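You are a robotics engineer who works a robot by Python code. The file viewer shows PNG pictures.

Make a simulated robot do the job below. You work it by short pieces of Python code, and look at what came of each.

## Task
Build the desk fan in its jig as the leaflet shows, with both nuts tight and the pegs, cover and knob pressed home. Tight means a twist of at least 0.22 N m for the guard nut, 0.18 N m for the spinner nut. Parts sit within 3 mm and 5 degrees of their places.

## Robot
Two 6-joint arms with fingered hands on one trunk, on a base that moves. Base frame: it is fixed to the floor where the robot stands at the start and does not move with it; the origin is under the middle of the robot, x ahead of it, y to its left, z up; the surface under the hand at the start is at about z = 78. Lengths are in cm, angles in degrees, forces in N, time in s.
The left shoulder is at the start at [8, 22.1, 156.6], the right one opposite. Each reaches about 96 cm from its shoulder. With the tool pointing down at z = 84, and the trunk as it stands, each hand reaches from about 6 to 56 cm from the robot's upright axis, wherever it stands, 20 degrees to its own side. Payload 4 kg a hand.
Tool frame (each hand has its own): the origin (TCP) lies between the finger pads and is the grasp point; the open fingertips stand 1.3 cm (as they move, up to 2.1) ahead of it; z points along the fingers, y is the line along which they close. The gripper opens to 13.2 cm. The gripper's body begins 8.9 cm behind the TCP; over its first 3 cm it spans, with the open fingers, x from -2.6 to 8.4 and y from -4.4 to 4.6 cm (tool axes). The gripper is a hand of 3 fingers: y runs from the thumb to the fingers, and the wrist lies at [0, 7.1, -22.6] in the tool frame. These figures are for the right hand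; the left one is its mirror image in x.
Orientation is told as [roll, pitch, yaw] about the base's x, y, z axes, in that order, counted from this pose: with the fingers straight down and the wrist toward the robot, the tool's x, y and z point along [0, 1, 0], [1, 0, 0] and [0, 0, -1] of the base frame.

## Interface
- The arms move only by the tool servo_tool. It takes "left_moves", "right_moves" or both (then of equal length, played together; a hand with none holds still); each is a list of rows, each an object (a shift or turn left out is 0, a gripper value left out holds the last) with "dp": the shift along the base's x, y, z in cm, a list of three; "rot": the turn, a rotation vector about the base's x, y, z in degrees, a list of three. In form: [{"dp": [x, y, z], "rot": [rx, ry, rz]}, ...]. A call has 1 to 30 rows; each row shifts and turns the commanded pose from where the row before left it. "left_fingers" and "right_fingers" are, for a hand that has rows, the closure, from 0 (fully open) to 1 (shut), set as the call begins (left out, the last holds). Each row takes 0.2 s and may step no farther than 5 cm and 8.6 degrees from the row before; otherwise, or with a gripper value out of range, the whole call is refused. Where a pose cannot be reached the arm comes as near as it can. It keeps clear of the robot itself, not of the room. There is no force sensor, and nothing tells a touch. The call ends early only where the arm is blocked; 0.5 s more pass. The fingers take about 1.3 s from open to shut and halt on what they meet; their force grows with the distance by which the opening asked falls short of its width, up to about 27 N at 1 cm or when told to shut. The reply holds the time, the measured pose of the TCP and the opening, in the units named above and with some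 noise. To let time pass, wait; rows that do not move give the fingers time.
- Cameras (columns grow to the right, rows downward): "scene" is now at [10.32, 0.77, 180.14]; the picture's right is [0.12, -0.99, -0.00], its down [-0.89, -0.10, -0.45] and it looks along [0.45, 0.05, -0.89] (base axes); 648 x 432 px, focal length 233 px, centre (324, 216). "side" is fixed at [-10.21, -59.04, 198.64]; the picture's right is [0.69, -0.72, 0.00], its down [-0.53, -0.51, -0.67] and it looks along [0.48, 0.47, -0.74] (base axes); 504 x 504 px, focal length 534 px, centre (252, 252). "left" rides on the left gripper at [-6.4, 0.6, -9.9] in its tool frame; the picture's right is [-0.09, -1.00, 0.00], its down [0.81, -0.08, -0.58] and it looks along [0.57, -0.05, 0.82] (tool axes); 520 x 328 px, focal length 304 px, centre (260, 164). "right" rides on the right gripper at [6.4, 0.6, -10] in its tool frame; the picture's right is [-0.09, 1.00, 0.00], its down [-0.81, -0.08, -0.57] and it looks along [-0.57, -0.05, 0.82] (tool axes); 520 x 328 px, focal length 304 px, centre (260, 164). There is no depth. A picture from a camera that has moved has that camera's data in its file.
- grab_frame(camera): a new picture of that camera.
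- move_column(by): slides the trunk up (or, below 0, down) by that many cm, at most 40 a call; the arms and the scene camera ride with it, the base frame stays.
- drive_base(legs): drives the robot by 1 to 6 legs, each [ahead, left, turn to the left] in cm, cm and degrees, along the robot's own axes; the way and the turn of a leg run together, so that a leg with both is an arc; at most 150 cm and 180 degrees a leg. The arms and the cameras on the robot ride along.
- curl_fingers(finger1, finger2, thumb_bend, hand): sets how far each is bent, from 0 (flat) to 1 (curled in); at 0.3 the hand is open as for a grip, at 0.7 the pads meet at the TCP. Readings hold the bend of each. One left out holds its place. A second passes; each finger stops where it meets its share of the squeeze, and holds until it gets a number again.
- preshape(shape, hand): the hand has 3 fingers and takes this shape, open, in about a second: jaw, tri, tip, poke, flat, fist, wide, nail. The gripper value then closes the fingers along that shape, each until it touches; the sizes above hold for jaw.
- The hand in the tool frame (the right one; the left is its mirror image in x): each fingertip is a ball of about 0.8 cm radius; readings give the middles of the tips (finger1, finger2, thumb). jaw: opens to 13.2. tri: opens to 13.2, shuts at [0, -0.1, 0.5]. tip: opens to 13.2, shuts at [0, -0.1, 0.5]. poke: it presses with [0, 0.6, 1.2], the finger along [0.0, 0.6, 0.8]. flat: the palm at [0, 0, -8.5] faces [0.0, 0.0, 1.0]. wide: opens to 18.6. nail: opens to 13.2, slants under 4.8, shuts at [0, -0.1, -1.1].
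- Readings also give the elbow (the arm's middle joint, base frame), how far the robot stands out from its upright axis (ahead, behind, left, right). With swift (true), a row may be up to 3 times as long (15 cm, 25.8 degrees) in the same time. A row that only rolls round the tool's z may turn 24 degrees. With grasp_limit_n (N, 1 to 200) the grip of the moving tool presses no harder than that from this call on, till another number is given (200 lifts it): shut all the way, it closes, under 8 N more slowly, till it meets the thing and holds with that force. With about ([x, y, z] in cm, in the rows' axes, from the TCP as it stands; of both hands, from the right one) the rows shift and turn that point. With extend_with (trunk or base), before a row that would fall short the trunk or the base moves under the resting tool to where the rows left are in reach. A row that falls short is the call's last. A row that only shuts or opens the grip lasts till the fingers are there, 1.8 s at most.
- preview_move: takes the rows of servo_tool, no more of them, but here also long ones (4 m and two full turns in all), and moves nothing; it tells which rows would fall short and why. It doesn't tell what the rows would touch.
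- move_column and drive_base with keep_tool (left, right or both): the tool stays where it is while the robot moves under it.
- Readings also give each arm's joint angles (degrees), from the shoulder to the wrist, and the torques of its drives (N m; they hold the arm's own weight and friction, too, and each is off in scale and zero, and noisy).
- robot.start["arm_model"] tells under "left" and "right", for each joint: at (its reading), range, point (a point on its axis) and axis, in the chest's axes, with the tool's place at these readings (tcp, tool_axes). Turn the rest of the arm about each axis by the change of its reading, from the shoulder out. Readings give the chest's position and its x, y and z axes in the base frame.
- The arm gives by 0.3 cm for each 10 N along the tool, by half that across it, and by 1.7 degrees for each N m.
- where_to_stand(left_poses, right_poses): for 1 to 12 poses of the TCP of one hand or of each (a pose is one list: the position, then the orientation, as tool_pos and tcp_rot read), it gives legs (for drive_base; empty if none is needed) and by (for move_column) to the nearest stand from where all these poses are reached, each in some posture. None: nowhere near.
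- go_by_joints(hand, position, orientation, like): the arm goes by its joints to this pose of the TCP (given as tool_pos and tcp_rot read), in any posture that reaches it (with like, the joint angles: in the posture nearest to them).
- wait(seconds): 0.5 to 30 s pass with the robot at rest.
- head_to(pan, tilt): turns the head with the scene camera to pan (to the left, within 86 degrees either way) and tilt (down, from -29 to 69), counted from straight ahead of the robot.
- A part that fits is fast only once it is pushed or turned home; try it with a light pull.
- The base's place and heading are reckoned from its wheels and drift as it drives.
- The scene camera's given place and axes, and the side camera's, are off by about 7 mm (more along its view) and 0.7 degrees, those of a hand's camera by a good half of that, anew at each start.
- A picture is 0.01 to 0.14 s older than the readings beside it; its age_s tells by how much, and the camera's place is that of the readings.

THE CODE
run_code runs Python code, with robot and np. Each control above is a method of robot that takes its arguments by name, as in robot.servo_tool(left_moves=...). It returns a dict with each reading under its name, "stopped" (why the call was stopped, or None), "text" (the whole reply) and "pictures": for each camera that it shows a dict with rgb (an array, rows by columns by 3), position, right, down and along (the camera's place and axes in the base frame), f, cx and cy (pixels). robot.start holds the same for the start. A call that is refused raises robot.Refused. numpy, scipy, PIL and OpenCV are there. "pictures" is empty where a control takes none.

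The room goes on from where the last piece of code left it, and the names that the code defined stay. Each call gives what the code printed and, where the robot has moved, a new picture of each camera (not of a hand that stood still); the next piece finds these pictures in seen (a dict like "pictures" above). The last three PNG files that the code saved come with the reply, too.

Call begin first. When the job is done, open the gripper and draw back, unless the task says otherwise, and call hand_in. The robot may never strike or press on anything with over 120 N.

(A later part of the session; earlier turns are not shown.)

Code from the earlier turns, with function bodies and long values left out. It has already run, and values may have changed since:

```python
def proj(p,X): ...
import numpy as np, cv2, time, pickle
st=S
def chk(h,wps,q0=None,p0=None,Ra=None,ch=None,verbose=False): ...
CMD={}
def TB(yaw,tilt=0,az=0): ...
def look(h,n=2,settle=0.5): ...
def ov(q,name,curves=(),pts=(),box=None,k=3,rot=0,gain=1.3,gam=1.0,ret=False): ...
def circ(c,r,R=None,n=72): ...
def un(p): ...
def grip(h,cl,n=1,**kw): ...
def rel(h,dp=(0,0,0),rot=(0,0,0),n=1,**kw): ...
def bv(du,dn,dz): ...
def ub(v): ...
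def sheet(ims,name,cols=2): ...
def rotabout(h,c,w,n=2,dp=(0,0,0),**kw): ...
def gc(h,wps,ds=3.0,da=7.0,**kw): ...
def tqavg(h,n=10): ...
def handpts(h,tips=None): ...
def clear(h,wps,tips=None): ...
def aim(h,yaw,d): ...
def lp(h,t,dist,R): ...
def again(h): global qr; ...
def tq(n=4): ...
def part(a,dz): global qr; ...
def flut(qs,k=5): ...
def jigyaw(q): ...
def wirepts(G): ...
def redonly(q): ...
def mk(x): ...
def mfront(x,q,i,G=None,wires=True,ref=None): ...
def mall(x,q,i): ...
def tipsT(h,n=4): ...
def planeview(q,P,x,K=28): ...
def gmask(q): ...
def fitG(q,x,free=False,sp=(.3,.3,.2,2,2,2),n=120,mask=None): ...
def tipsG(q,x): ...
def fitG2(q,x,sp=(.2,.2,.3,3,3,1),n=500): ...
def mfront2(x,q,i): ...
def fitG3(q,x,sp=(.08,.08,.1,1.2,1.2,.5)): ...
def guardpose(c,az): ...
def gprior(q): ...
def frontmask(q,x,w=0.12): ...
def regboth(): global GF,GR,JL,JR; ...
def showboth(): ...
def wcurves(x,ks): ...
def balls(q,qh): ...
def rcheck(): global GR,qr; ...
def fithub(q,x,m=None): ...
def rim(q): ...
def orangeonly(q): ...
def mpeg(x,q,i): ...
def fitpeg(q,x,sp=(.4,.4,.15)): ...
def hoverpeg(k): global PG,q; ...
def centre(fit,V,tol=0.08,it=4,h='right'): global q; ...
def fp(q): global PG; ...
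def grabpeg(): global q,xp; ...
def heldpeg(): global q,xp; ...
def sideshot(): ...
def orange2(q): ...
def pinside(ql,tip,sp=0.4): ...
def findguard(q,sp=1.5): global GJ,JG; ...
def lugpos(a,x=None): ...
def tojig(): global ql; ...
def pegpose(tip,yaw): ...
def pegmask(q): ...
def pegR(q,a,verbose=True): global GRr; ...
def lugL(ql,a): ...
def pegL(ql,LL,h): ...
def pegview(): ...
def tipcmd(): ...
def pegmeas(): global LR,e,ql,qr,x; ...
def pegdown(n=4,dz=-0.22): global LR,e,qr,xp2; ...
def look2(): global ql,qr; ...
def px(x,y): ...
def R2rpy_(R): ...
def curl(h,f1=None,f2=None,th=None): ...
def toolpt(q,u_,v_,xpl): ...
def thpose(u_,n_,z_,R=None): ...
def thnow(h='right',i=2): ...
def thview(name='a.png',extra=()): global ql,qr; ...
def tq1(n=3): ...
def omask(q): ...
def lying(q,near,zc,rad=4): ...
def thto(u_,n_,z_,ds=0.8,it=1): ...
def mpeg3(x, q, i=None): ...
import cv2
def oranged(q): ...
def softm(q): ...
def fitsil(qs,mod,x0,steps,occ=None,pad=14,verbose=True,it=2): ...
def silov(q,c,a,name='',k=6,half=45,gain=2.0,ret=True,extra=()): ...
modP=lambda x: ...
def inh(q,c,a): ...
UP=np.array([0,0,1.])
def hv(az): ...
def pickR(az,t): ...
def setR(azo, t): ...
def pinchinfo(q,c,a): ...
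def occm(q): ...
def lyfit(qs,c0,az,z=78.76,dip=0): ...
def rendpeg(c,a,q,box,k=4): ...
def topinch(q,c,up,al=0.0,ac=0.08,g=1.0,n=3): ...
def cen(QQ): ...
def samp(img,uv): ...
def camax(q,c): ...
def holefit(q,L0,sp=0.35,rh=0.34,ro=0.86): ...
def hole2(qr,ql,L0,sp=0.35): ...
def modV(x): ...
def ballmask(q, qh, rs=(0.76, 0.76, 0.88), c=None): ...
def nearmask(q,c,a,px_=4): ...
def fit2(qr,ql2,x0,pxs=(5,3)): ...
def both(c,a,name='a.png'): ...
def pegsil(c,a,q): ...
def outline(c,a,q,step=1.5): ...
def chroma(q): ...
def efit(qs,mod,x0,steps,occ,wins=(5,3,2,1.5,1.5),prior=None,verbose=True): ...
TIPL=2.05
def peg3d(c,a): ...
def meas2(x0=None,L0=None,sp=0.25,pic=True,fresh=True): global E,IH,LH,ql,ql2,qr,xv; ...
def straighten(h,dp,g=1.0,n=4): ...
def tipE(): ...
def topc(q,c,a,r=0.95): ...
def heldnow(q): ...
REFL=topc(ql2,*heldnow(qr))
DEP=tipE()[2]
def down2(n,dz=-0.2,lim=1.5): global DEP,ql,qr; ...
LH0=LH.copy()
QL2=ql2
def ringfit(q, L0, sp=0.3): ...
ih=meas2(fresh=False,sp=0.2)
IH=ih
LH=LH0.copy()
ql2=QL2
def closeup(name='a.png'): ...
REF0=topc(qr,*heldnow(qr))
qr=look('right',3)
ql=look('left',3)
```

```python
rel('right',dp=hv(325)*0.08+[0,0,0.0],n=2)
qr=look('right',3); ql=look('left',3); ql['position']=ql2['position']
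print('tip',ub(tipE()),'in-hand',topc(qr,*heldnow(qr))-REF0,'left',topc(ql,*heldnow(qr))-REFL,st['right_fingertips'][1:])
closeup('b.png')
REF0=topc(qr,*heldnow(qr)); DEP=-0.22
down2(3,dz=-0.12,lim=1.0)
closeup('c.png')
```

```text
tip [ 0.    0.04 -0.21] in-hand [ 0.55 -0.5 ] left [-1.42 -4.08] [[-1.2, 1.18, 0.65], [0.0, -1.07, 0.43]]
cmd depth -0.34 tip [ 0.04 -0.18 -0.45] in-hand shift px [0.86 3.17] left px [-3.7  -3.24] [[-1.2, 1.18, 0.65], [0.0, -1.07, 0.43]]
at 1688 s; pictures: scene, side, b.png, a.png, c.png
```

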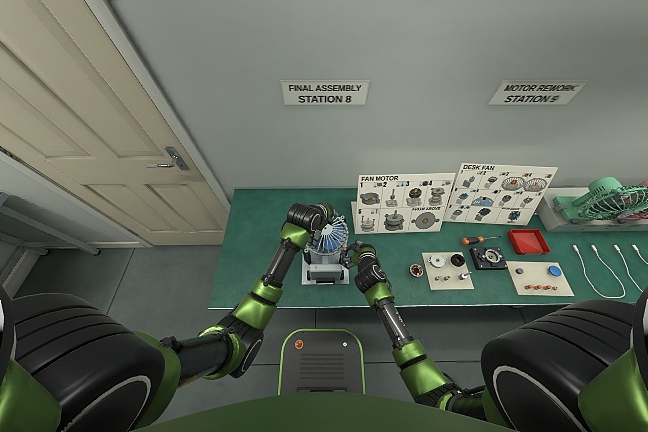

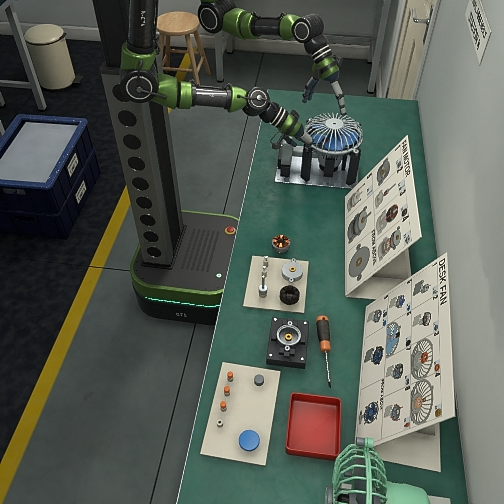

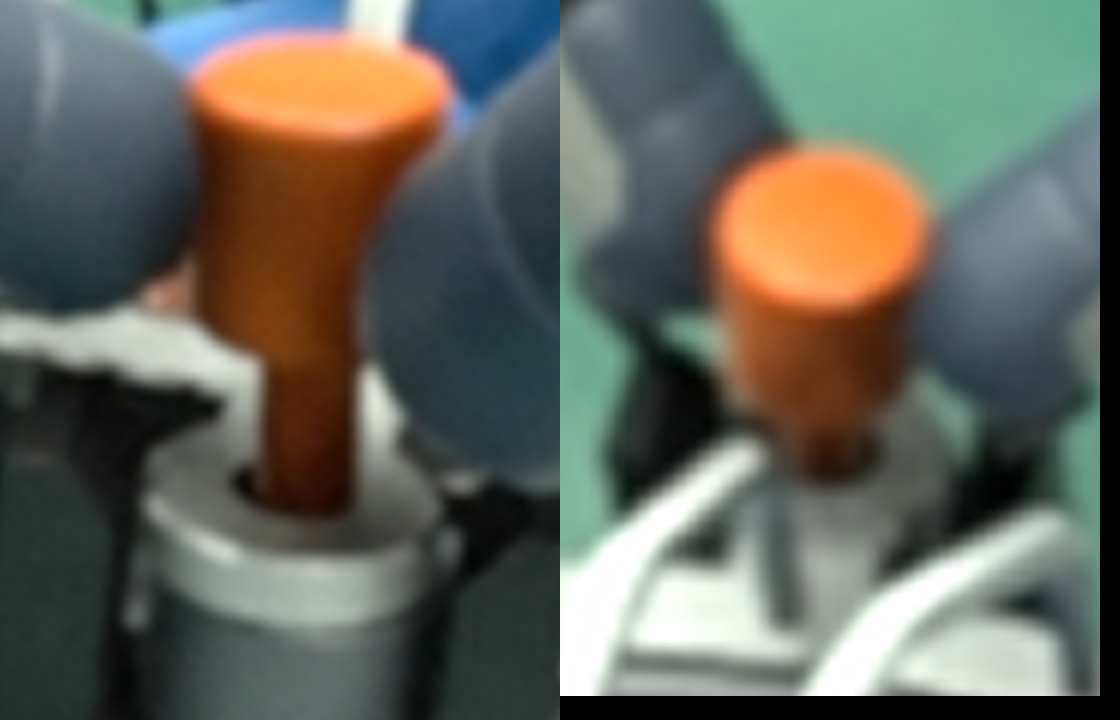

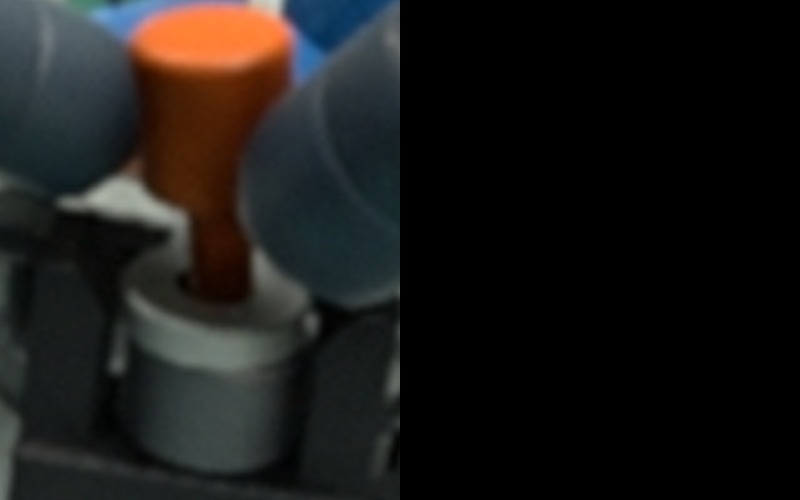

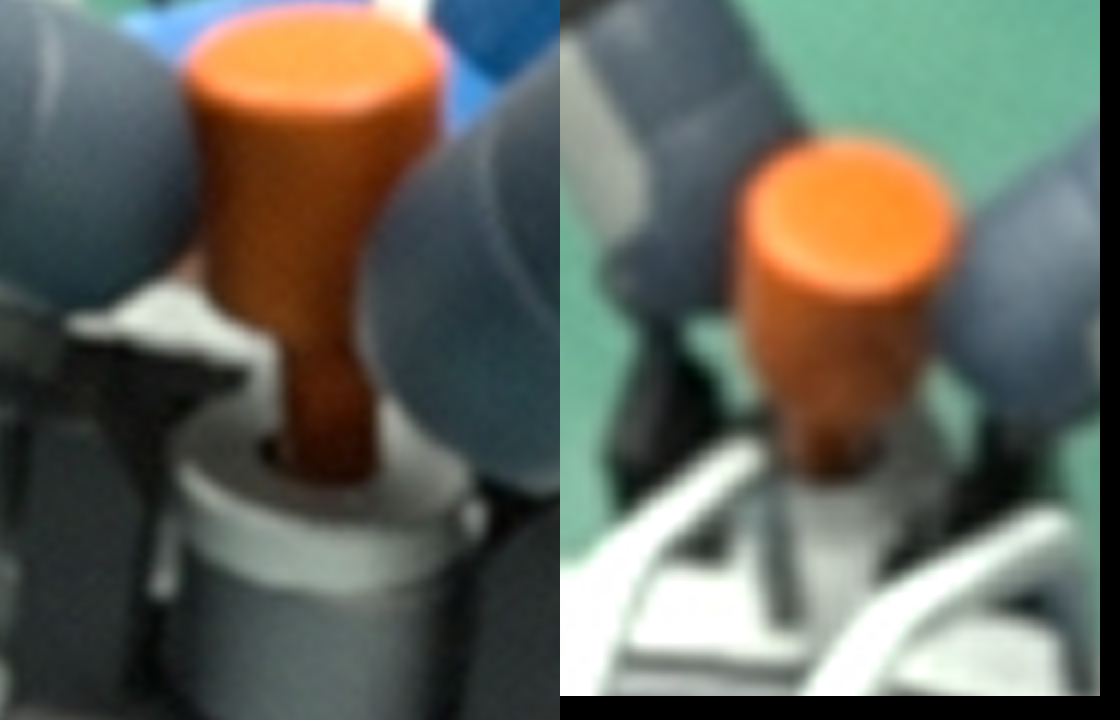

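```python
ih=meas2(sp=0.05,pic=False); LH=LH0.copy(); ql2=QL2; IH=ih
REF0=topc(qr,*heldnow(qr))
rel('right',dp=[0,0,0.3],n=4)
qr=look('right',3); ql=look('left',3); ql['position']=ql2['position']
print('tip',ub(tipE()),'in-hand',topc(qr,*heldnow(qr))-REF0,'left',topc(ql,*heldnow(qr))-REFL,st['right_fingertips'][1:])
closeup('b.png')
```

```text
hole [101.84  35.16  92.33] scores 0.20 0.07 miss 0.00
efit n [45, 24] mad 0.20 px
 axis [-0.1   0.15 -0.98] lean 10.2 tip-hole [-0.19  0.15 -0.24] in hand [-1.14 -0.07  0.55] [0.57 0.01 0.82] cerr [-0.14 -0.3  -0.25]
tip [-0.23  0.12  0.06] in-hand [ -2.52 -14.3 ] left [ -2.62 -11.08] [[-1.2, 1.18, 0.65], [0.0, -1.07, 0.43]]
at 1691 s; pictures: scene, right, side, b.png
```

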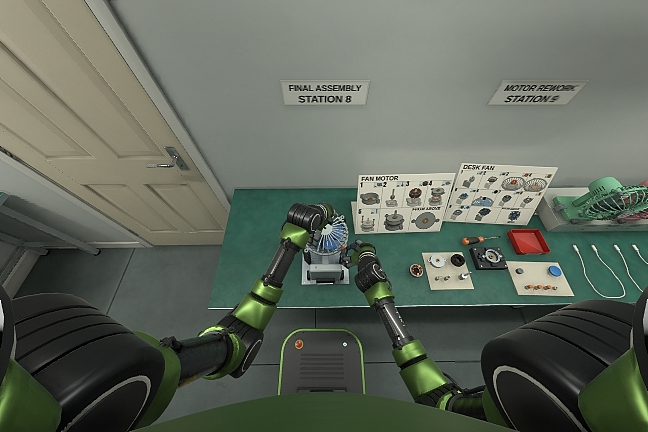

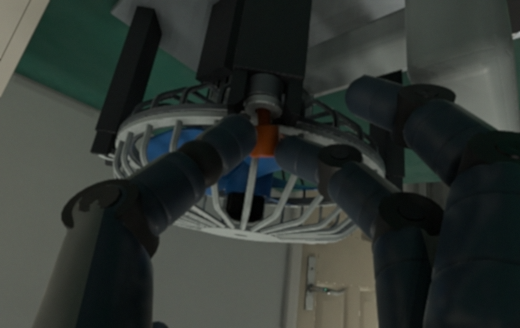

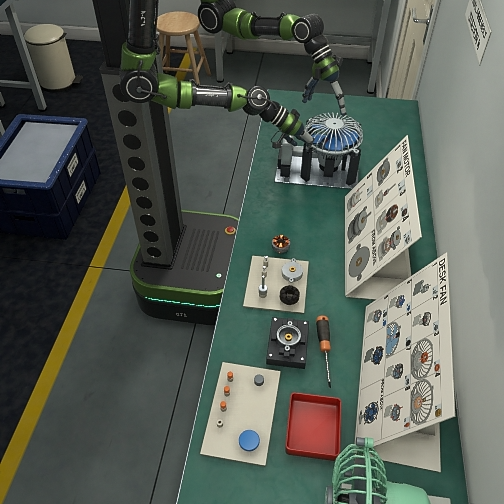

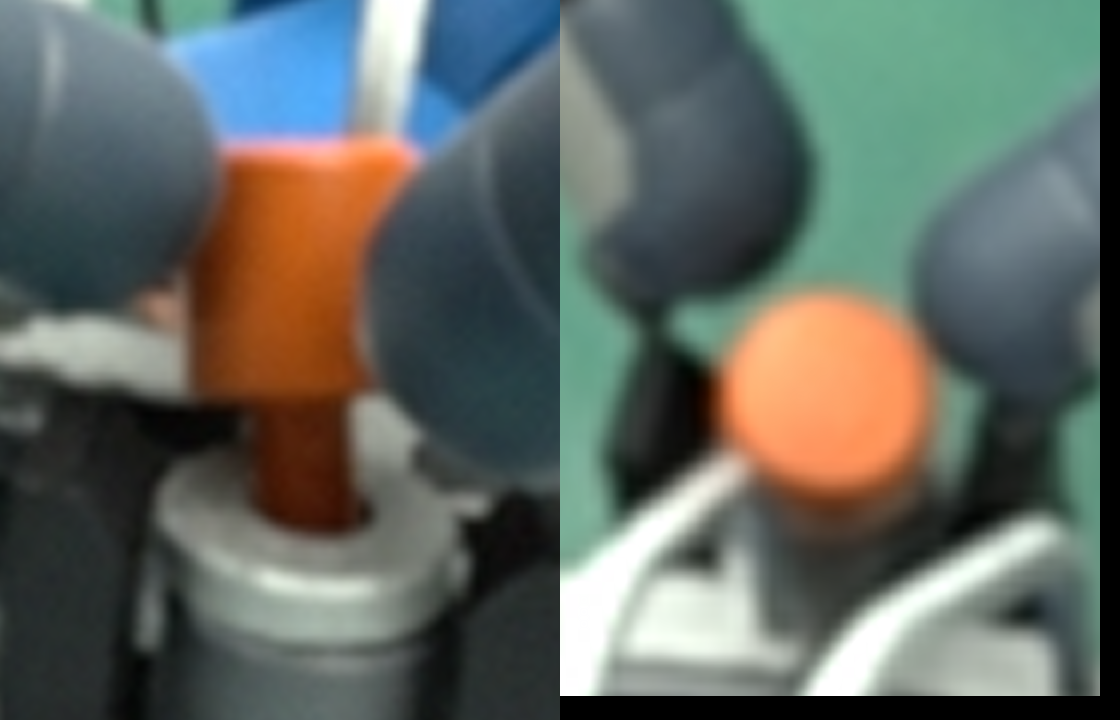

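```python
qr=look('right',4); ql=look('left',4); ql['position']=ql2['position']; ql2=ql
inw=hv(45)
a0=-(UP*np.cos(0.5)+inw*np.sin(0.5)); c0=LH-a0*1.7
xv=efit([qr,ql2],modV,np.r_[c0,a0[:2]/-a0[2]],[0.1,0.1,0.1,0.06,0.06],[ballmask(qr,qr),None],wins=(6,5,4,2.5,2,1.5))
c,a=modV(xv)
print('head-hole',ub(c-LH),'axis',ub(a),'lean %.1f'%np.degrees(np.arccos(-a[2])),'tip-hole',ub(c+TIPL*a-LH),'axis at lug top',ub(c+a*((LH[2]-c[2])/a[2])-LH))
both(c,a)
```

```text
efit n [28, 36] mad 0.21 px
head-hole [0.76 0.31 1.67] axis [-0.55 -0.29 -0.78] lean 38.4 tip-hole [-0.37 -0.27  0.06] axis at lug top [-0.41 -0.3   0.  ]
at 1692 s; pictures: scene, side, a.png
```

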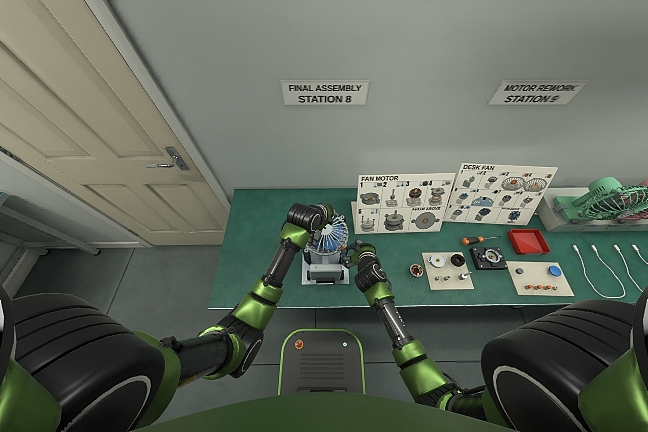

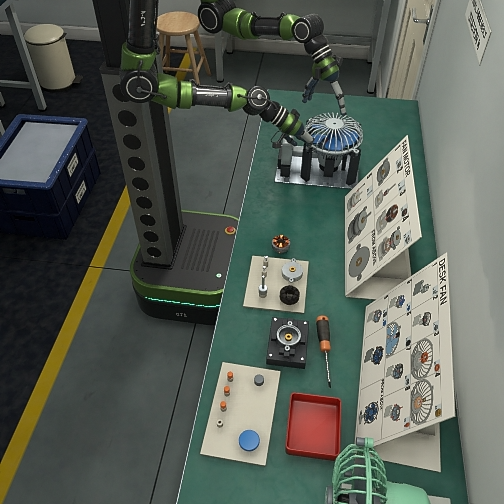

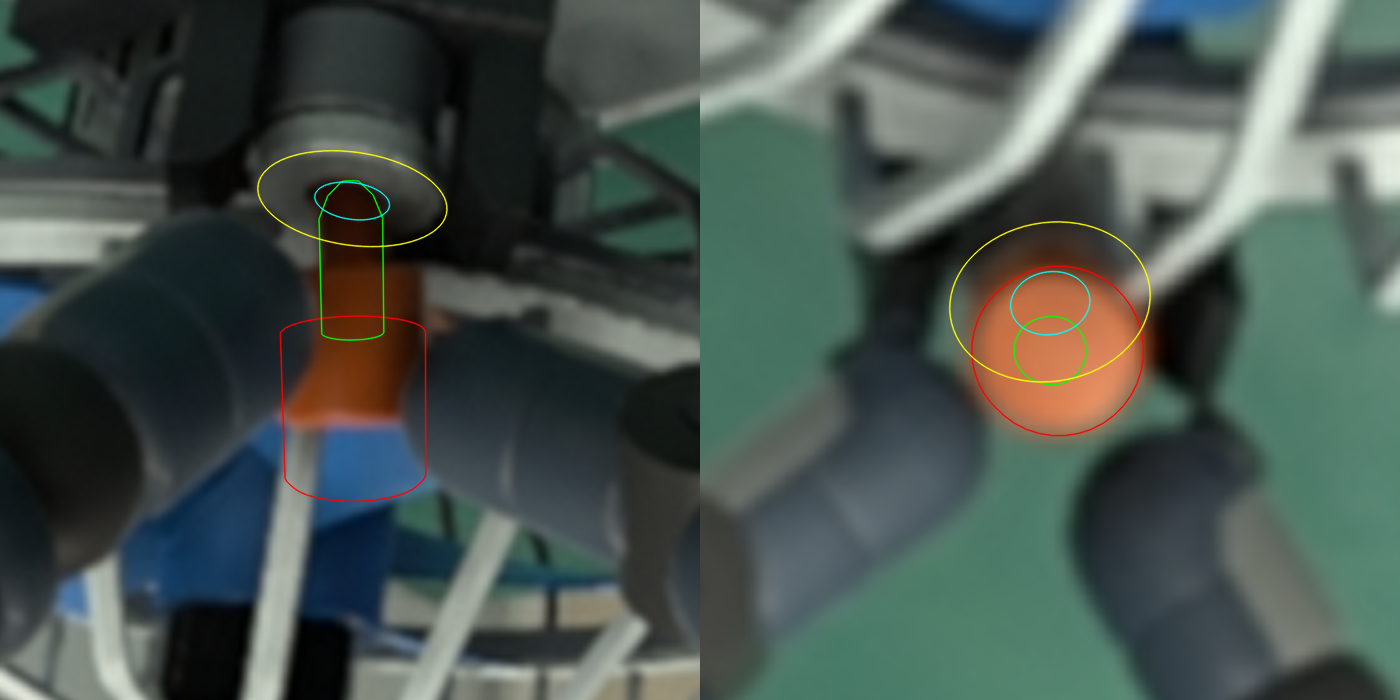

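```python
def modH(x):
    # axis passes the hole 0.2 under the lug's top; x = distance of head centre from there, tilt, small side offsets
    a=np.array([x[1],x[2],-1.]); a/=np.linalg.norm(a)
    return LH+np.array([x[3],x[4],-0.2])-a*x[0],a
def holemask(q,r=0.6):
    m=np.ones((328,520),np.uint8)
    for dz in (0,-0.3,-0.6,-0.9,-1.3):
        uv=np.asarray(proj(q,circ(LH+[0,0,dz],r))); cv2.fillConvexPoly(m,np.round(uv).astype(np.int32),0)
    return m>0
def inhole(x0,pic=True,masks=True):
    global xh
    occ=[ballmask(qr,qr)&holemask(qr,0.42),holemask(ql2,0.1)|True]
    xh=efit([qr,ql2],modH,x0,[0.1,0.06,0.06,0.05,0.05],occ,wins=(6,4,2.5,2,1.5),prior=[0,0,0,20,20])
    c,a=modH(xh)
    print('head-hole',ub(c-LH),'axis',ub(a),'lean %.1f'%np.degrees(np.arccos(-a[2])),'tip-hole',ub(c+TIPL*a-LH),'top-hole',ub(c-0.7*a-LH),'x',np.round(xh,2))
    if pic: both(c,a)
    return c,a
a0=-(UP*np.cos(0.48)+hv(30)*np.sin(0.48))
c,a=inhole(np.r_[1.65,a0[:2]/-a0[2],0,0])
```

```text
efit n [33, 29] mad 0.46 px
head-hole [0.55 0.25 1.18] axis [-0.37 -0.16 -0.92] lean 23.7 tip-hole [-0.2  -0.08 -0.7 ] top-hole [0.81 0.36 1.82] x [ 1.51 -0.43 -0.09 -0.   -0.  ]
at 1692 s; pictures: a.png
```

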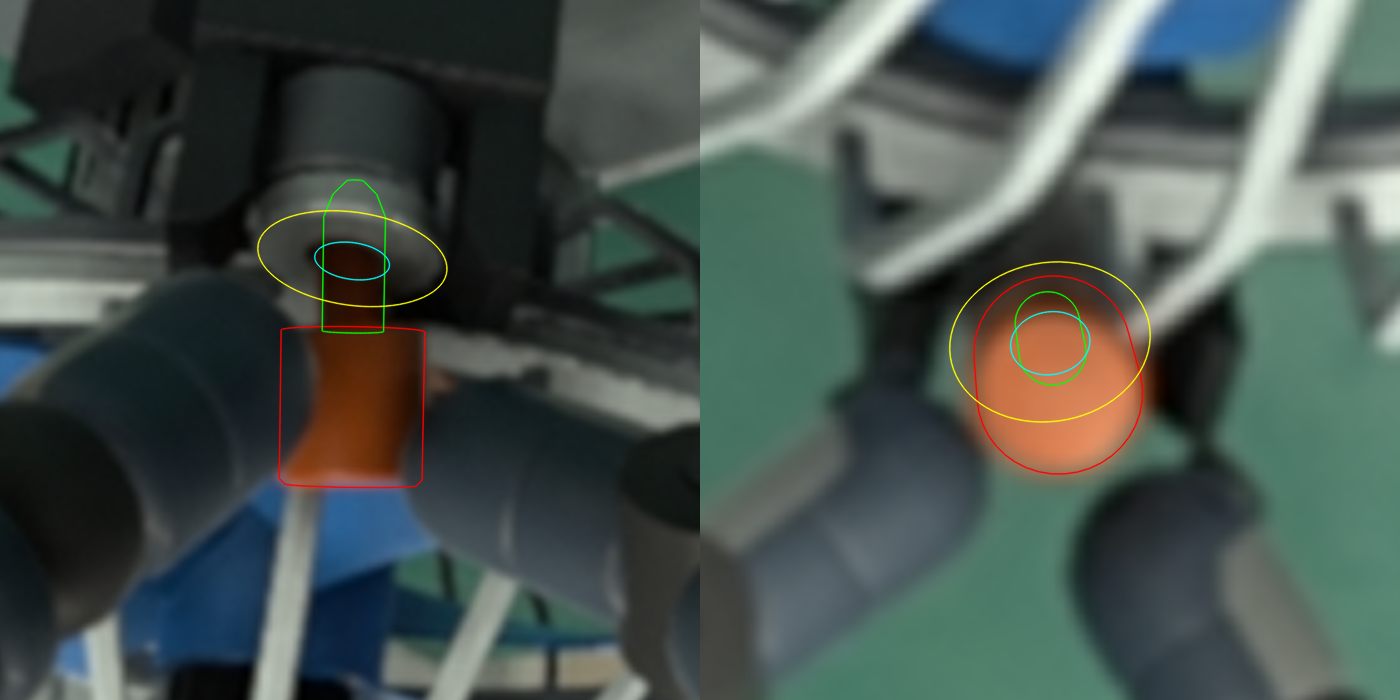

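```python
PEGC,PEGA=c,a
rel('right',dp=hv(232)*2.5+[0,0,1.0],n=5)
rel('right',dp=hv(232)*2+[0,0,5.0],n=4)
grip('right',0.0,4,grasp_limit_n=200)
def hpts(h,pr=None,tips=None):
    p,R=CMD[h] if pr is None else pr
    H=np.array(handpts(h,tips)); return p+H[:,:3]@R.T,H[:,3]
def hh(prR=None,prL=None):
    A,ra=hpts('right',prR); B,rb=hpts('left',prL)
    return round(float((np.linalg.norm(A[:,None]-B[None],axis=2)-ra[:,None]-rb[None]).min()),1)
THO=np.array([0.0,-7.5,0.4])
for yaw in (150,135,120):
    Rp=TB(yaw); pp=LH+[0.8,0.4,2.8]-Rp@THO
    for dist in (26,31):
        RL_=aim('left',140,hv(202)*0.6-UP*0.8); pl=lp('left',LH,dist,RL_)
        print(yaw,dist,hh((pp,Rp),(pl,RL_)),hh((pp+[0,0,3],Rp),(pl,RL_)),chk('right',[(pp+[0,0,3],Rp),(pp,Rp)]),un(pp+Rp@np.array([0,7.4,0.5])))
```

```text
grip 0.0 open 13.05 [[1.2, 7.43, 0.5], [-1.17, 7.43, 0.53], [-0.01, -7.47, 0.42]] [0.3, 0.3, 0.31]
150 26 0.3 -1.1 (np.float64(0.0), np.float64(32.8), array([ -39.,   -5.,    0.,   97.,  -38.,  -78., -108.])) [110.15  22.51  95.05]
150 31 4.5 3.1 (np.float64(0.0), np.float64(32.8), array([ -39.,   -5.,    0.,   97.,  -38.,  -78., -108.])) [110.15  22.51  95.05]
135 26 -2.4 -4.3 (np.float64(0.0), np.float64(23.0), array([-40.,   0.,   0.,  91., -40., -88., -95.])) [113.23  24.88  95.05]
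135 31 2.2 0.1 (np.float64(0.0), np.float64(23.0), array([-40.,   0.,   0.,  91., -40., -88., -95.])) [113.23  24.88  95.05]
120 26 -4.4 -7.0 (np.float64(0.0), np.float64(14.3), array([-40.,   6.,   0.,  84., -40., -97., -83.])) [115.6   27.96  95.05]
120 31 -0.4 -2.4 (np.float64(0.0), np.float64(14.3), array([-40.,   6.,   0.,  84., -40., -97., -83.])) [115.6   27.96  95.05]
at 1696 s; pictures: scene, right, side
```

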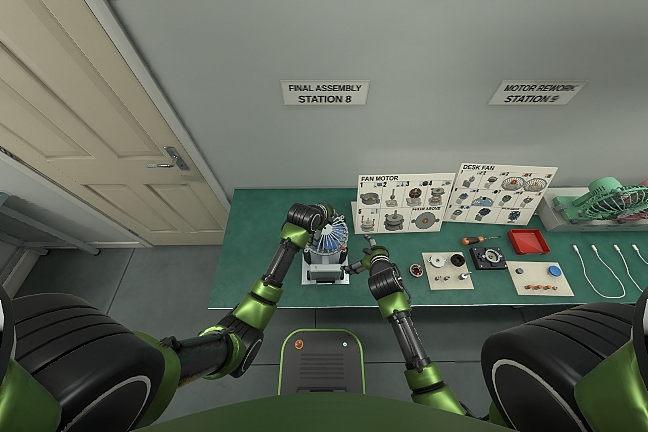

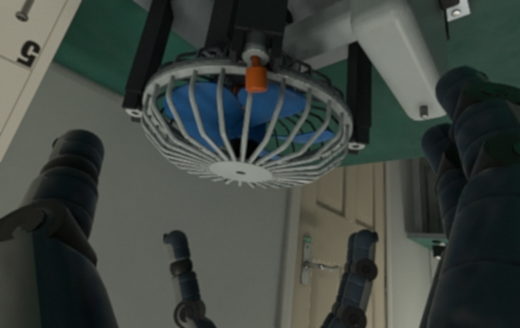

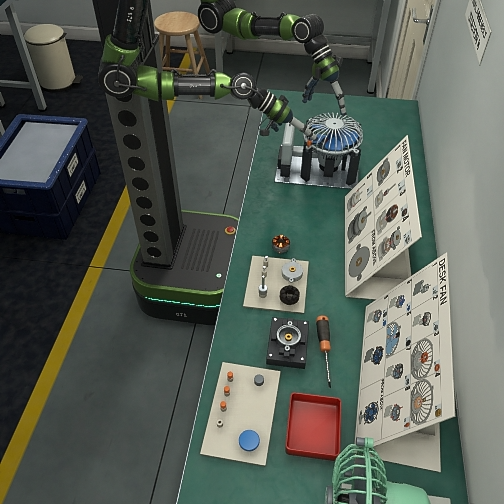

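```python
RL_=aim('left',140,hv(202)*0.6-UP*0.8); pl=lp('left',LH,29,RL_)
gc('left',[(pl,RL_)])
Rp=TB(172); TH=np.array(st['right_fingertips'][2])
tgt=LH+bv(0.8,0.3,4.3)
pp=tgt-Rp@TH
w=[(pp+hv(230)*4+[0,0,4],Rp),(pp+[0,0,2],Rp),(pp,Rp)]
print(chk('right',w),[hh(x) for x in w],clear('right',w[:2]))
gc('right',w,ds=1.5,da=5)
qr=look('right',3); ql=look('left',3)
def ballfit(q,X0,r=0.86):
    pass
c_=proj(ql,LH); c2=proj(qr,LH+[0,0,1.5])
cur=[circ(LH,0.86),circ(LH,0.34)]
def hulls(c,a,q):
    out=[]
    for P_ in peg3d(c,a):
        uv=np.asarray(proj(q,P_)); idx=cv2.convexHull(uv.astype(np.float32),returnPoints=False)[:,0]; out.append(P_[np.r_[idx,idx[0]]])
    return out
def pressview(c,a,name='a.png',ov_=True):
    c_=proj(ql,LH+[0,0,1.5]); c2=proj(qr,LH+[0,0,1.5])
    f=lambda q:([circ(LH,0.86)]+hulls(c,a,q)[:1]+balls(q,qr)[2:]) if ov_ else []
    sheet([ov(qr,'',curves=f(qr),box=(int(c2[0])-60,int(c2[1])-60,int(c2[0])+60,int(c2[1])+70),k=6,gain=1.8,ret=True,rot=2),
           ov(ql,'',curves=f(ql),box=(int(c_[0])-33,int(c_[1])-33,int(c_[0])+33,int(c_[1])+38),k=11,gain=1.4,ret=True,rot=2)],name,2)
pressview(PEGC,PEGA)
```

```text
(np.float64(0.0), np.float64(28.2), array([ -32.,  -12.,    0.,  106.,  -28.,  -65., -134.])) [8.6, 5.5, 5.9] 0.7
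at 1702 s; pictures: scene, right, left, side, a.png
```

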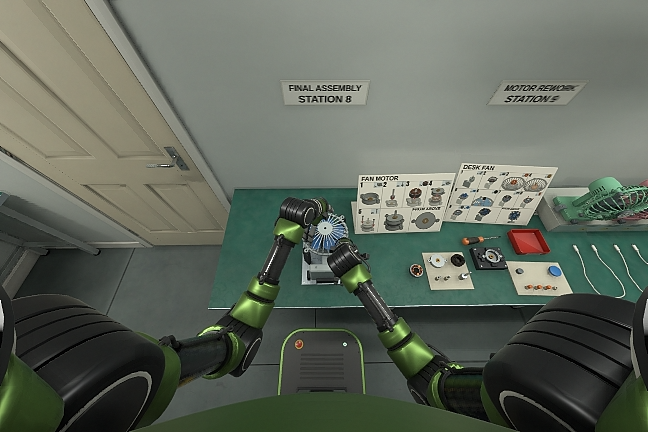

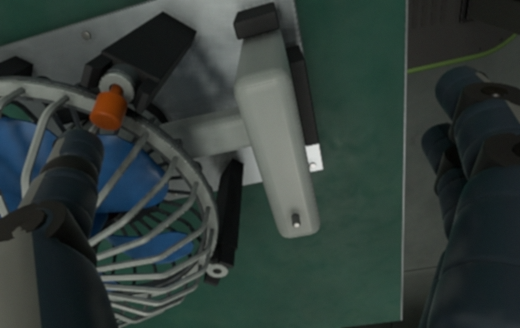

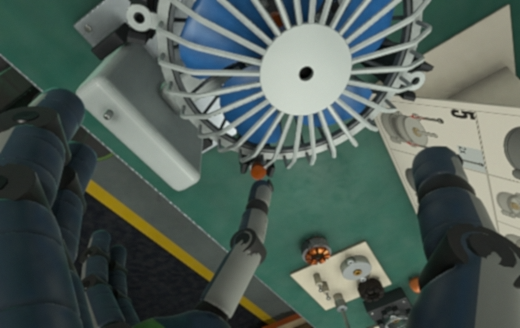

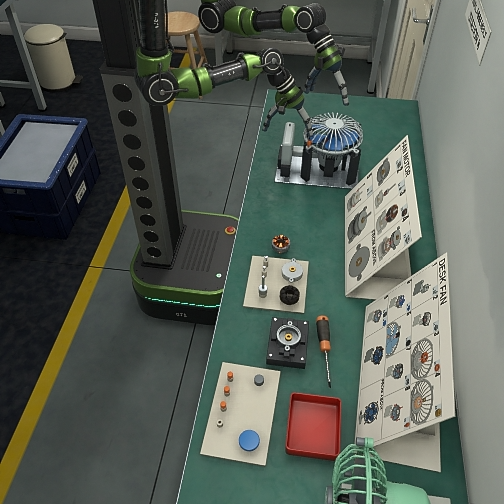

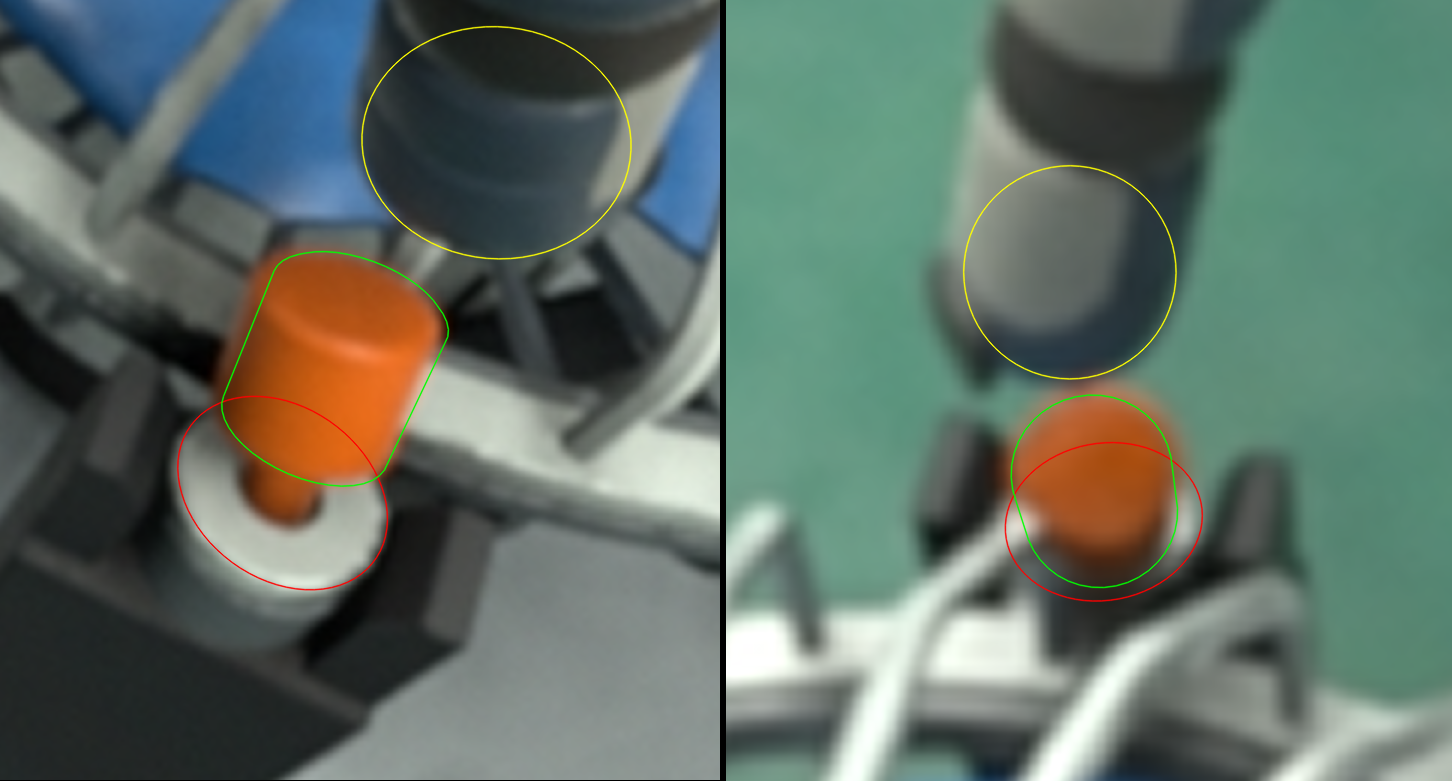

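```python
p,R=CMD['right']; ydir=R[:,1].copy()
rotabout('right',p+R@TH,np.cross(UP,ydir)*18,n=5)
print(ub(CMD['right'][1][:,2]),'fingers',un(thnow('right',0)),clear('right',[CMD['right']]))
def thmeas():
    global qr,ql
    qr=look('right',2); ql=look('left',2)
    return qr['tp']+qr['tR']@np.array(qr['tips'][2])
def thgo(v,g=1.0,n=3):
    t=thmeas(); d=(LH+bv(*v)-t); d[:2]*=g
    rel('right',dp=d,n=n)
thgo((0.75,0.22,3.4))
t=thmeas(); print(ub(t-LH))
t0=tqavg('right',4)
thgo((0.75,0.22,2.95),g=0.8)
t=thmeas(); print(ub(t-LH),tq1(3)[:3],st['right_fingertips'][2])
pressview(PEGC,PEGA)
```

```text
[-0.04  0.31 -0.95] fingers [103.3   21.37  91.75] -0.6
[0.79 0.14 3.55]
[0.93 0.13 2.95] [ 0.2 -0.   0.3] [-0.01, -7.47, 0.42]
at 1713 s; pictures: scene, right, side, a.png
```

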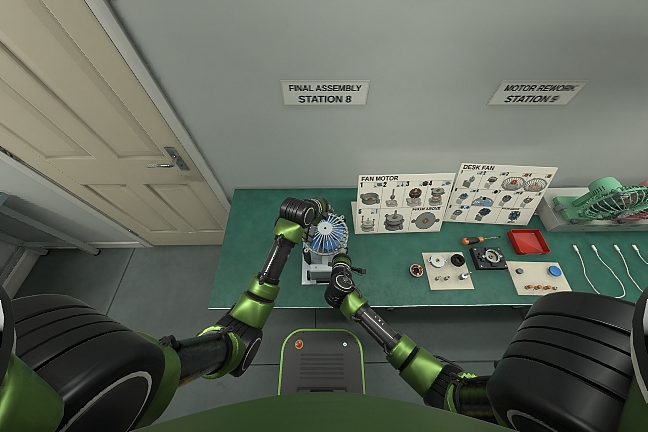

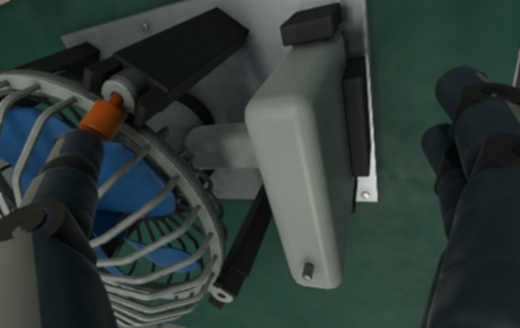

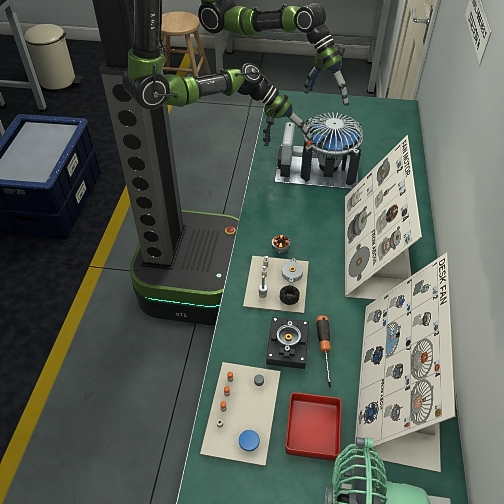

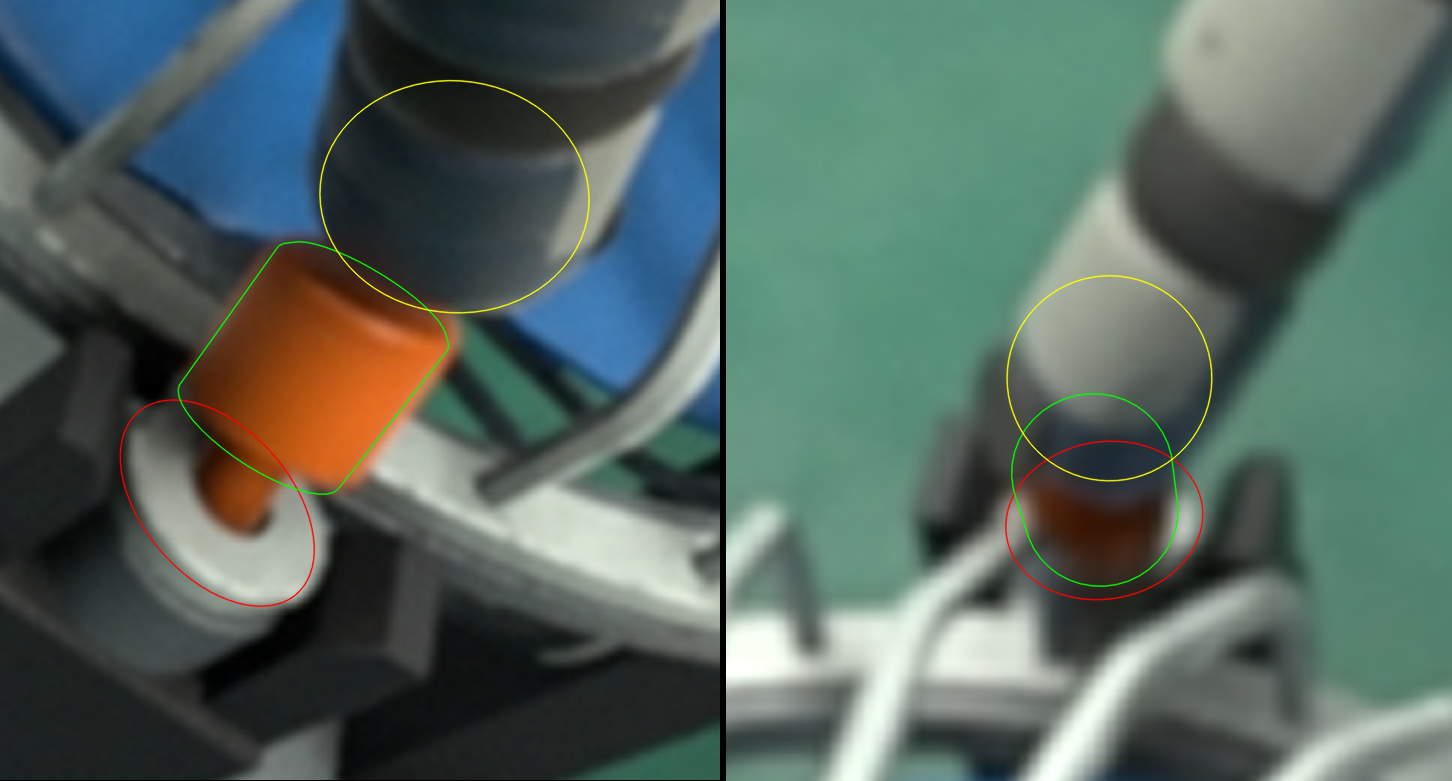

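```python
def snap():
    c2=proj(qr,LH+[0,0,1.5]); return ov(qr,'',box=(int(c2[0])-50,int(c2[1])-45,int(c2[0])+50,int(c2[1])+55),k=4,gain=1.8,ret=True,rot=2)
ims=[]
for dp in (bv(-0.1,0.05,-0.22),bv(-0.22,-0.06,-0.03),bv(-0.22,-0.06,-0.03),bv(-0.22,-0.04,-0.05)):
    rel('right',dp=dp,n=3)
    t=thmeas(); print(ub(t-LH),tq1(3)[:3],st['right_fingertips'][2]); ims.append(snap())
sheet(ims,'b.png',4)
pressview(PEGC,PEGA,ov_=False)
```

```text
[0.77 0.25 2.72] [ 0.4  0.2 -0.4] [-0.01, -7.47, 0.42]
[0.57 0.25 2.53] [-0.3  0.2 -0.8] [0.06, -7.59, 0.48]
[0.19 0.12 2.69] [-0.1 -0.1 -2.2] [0.04, -7.44, 0.39]
[-0.03  0.08  2.82] [-0.3  0.2 -1.7] [0.02, -7.49, 0.49]
at 1727 s; pictures: scene, right, side, b.png, a.png
```

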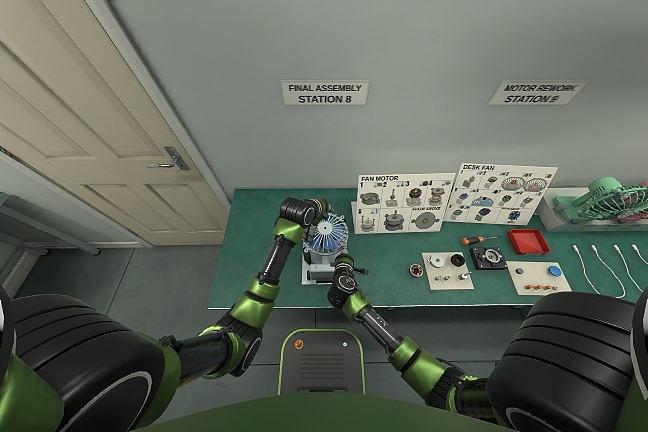

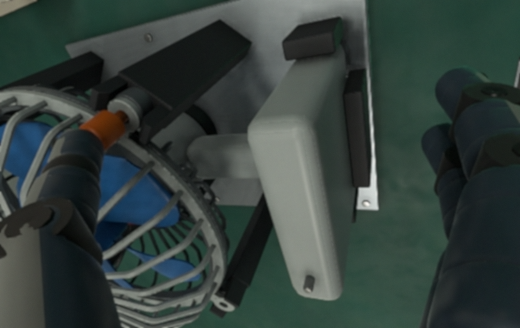

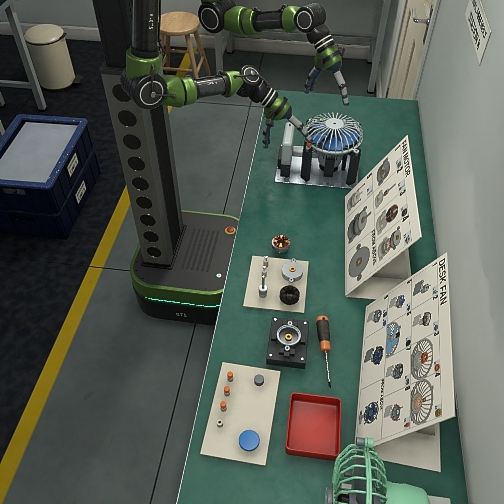

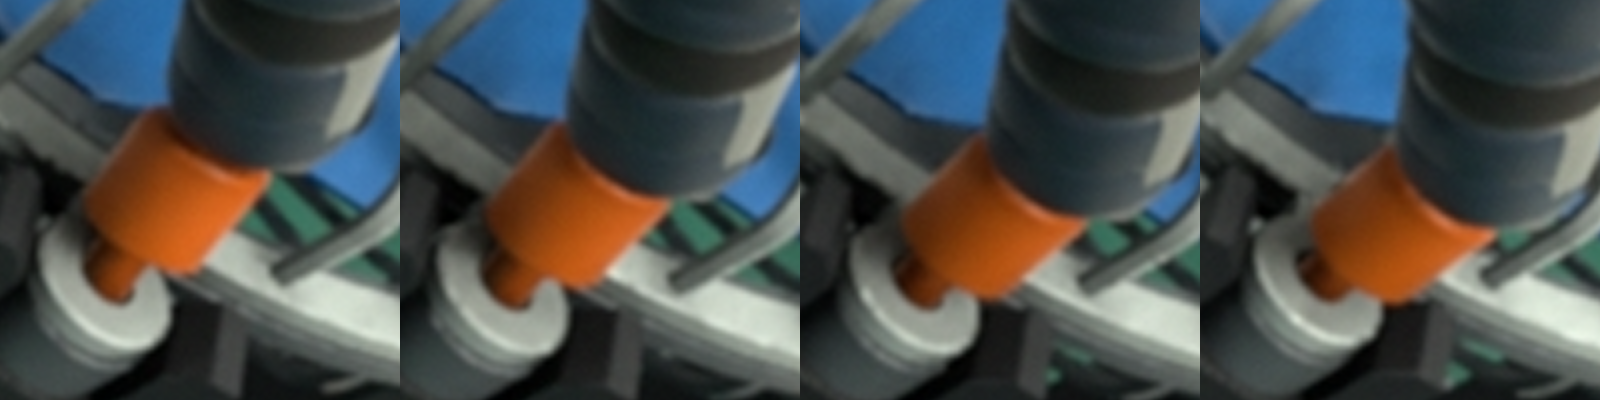

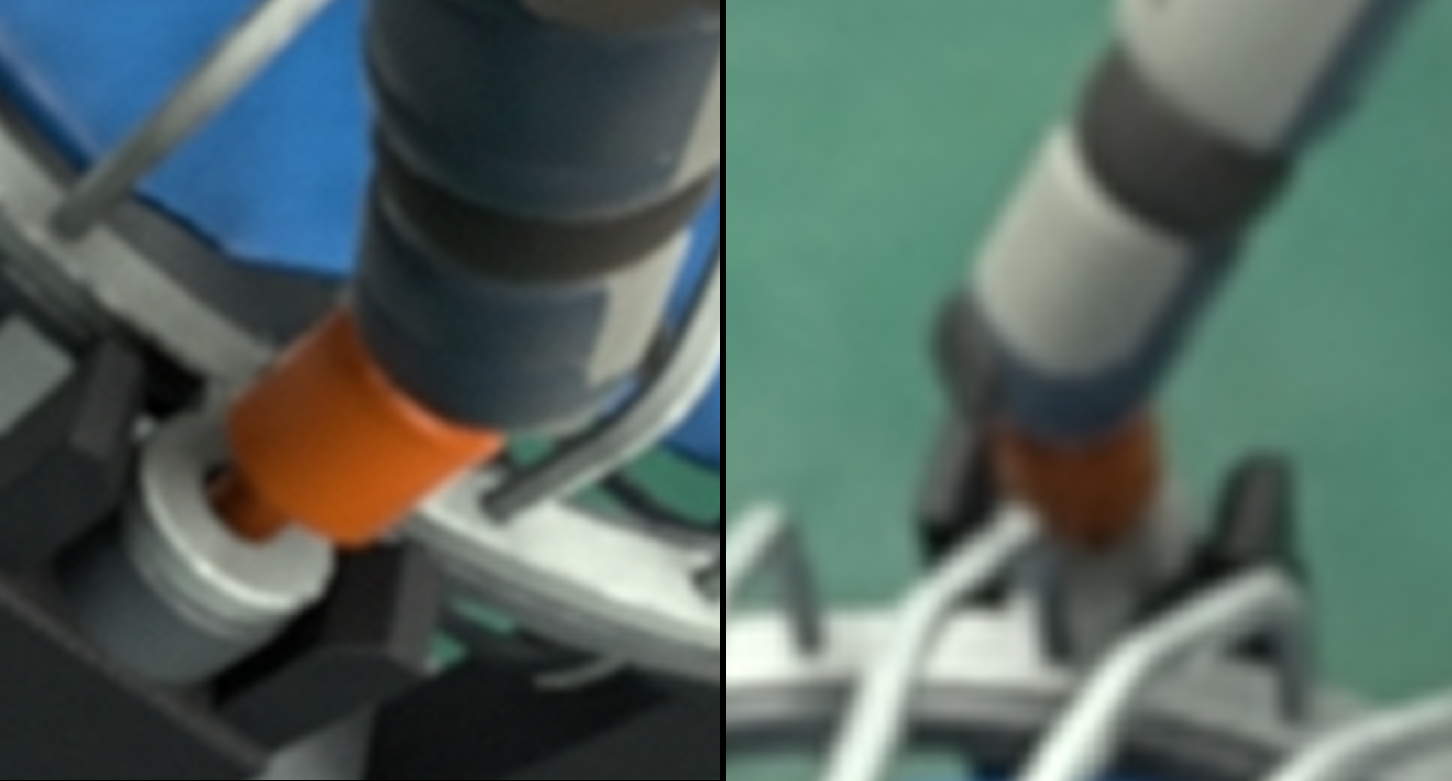

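```python
qr=look('right',4); ql=look('left',4)
def ringfit(q,L0,sp=0.3,ro=0.86,excl=None):
    g=np.asarray(q['rgb']).astype(float)[...,1]
    ok=cv2.erode((1-np.clip(softm(q)*3,0,1)).astype(np.float32),np.ones((5,5),np.uint8))
    if excl is not None: ok=ok*excl
    t=np.linspace(0,2*np.pi,60,endpoint=False); U_=np.c_[np.cos(t),np.sin(t),0*t]
    e1,e2=camax(q,L0)
    def sc(d):
        L=L0+d[0]*e1+d[1]*e2; s=0;n=0
        for ra,rb,wt in ((ro-0.07,ro+0.07,1.0),(0.42,0.27,1.0)):
            pa,pb=np.asarray(proj(q,L+U_*ra)),np.asarray(proj(q,L+U_*rb)); w=samp(ok,pa)*(samp(ok,pb) if ra>0.5 else 1)*wt
            va,vb=samp(g,pa),samp(g,pb); s+=(w*np.clip((va-vb)/(va+vb+10),-0.1,0.3)).sum(); n+=w.sum()
        return s/120
    gs_=np.arange(-sp,sp+1e-6,0.03)
    b=max(((sc((x,y)),x,y) for x in gs_ for y in gs_))
    return L0+b[1]*e1+b[2]*e2,b[0]
Lr,s=ringfit(qr,LH,excl=ballmask(qr,qr)); print(ub(Lr-LH),s)
def shiftcam(q,Lseen):
    q=dict(q); q['position']=np.asarray(q['position'])+(LH-Lseen)
    if 'tp' in q: q['tp']=q['tp']+(LH-Lseen)
    return q
qr=shiftcam(qr,Lr); ql2=ql
xh=efit([qr,ql2],modH,[1.5,-0.05,0,0,0],[0.1,0.06,0.06,0.05,0.05],[ballmask(qr,qr)&holemask(qr,0.42),ballmask(ql2,qr)],wins=(6,4,2.5,2,1.5),prior=[0,0,0,10,10])
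c,a=modH(xh); print('axis',ub(a),'lean %.1f'%np.degrees(np.arccos(-a[2])),'tip-hole',ub(c+TIPL*a-LH),'top-hole',ub(c-0.7*a-LH),'thumb',ub(qr['tp']+qr['tR']@qr['tips'][2]-LH))
both(c,a)
```

```text
[-0.06  0.06  0.04] 0.12852870118377313
efit n [47, 16] mad 0.49 px
axis [-0.02 -0.03 -1.  ] lean 2.3 tip-hole [-0.01 -0.01 -0.61] top-hole [0.05 0.08 2.13] thumb [0.07 0.04 2.69]
at 1728 s; pictures: scene, side, a.png
```

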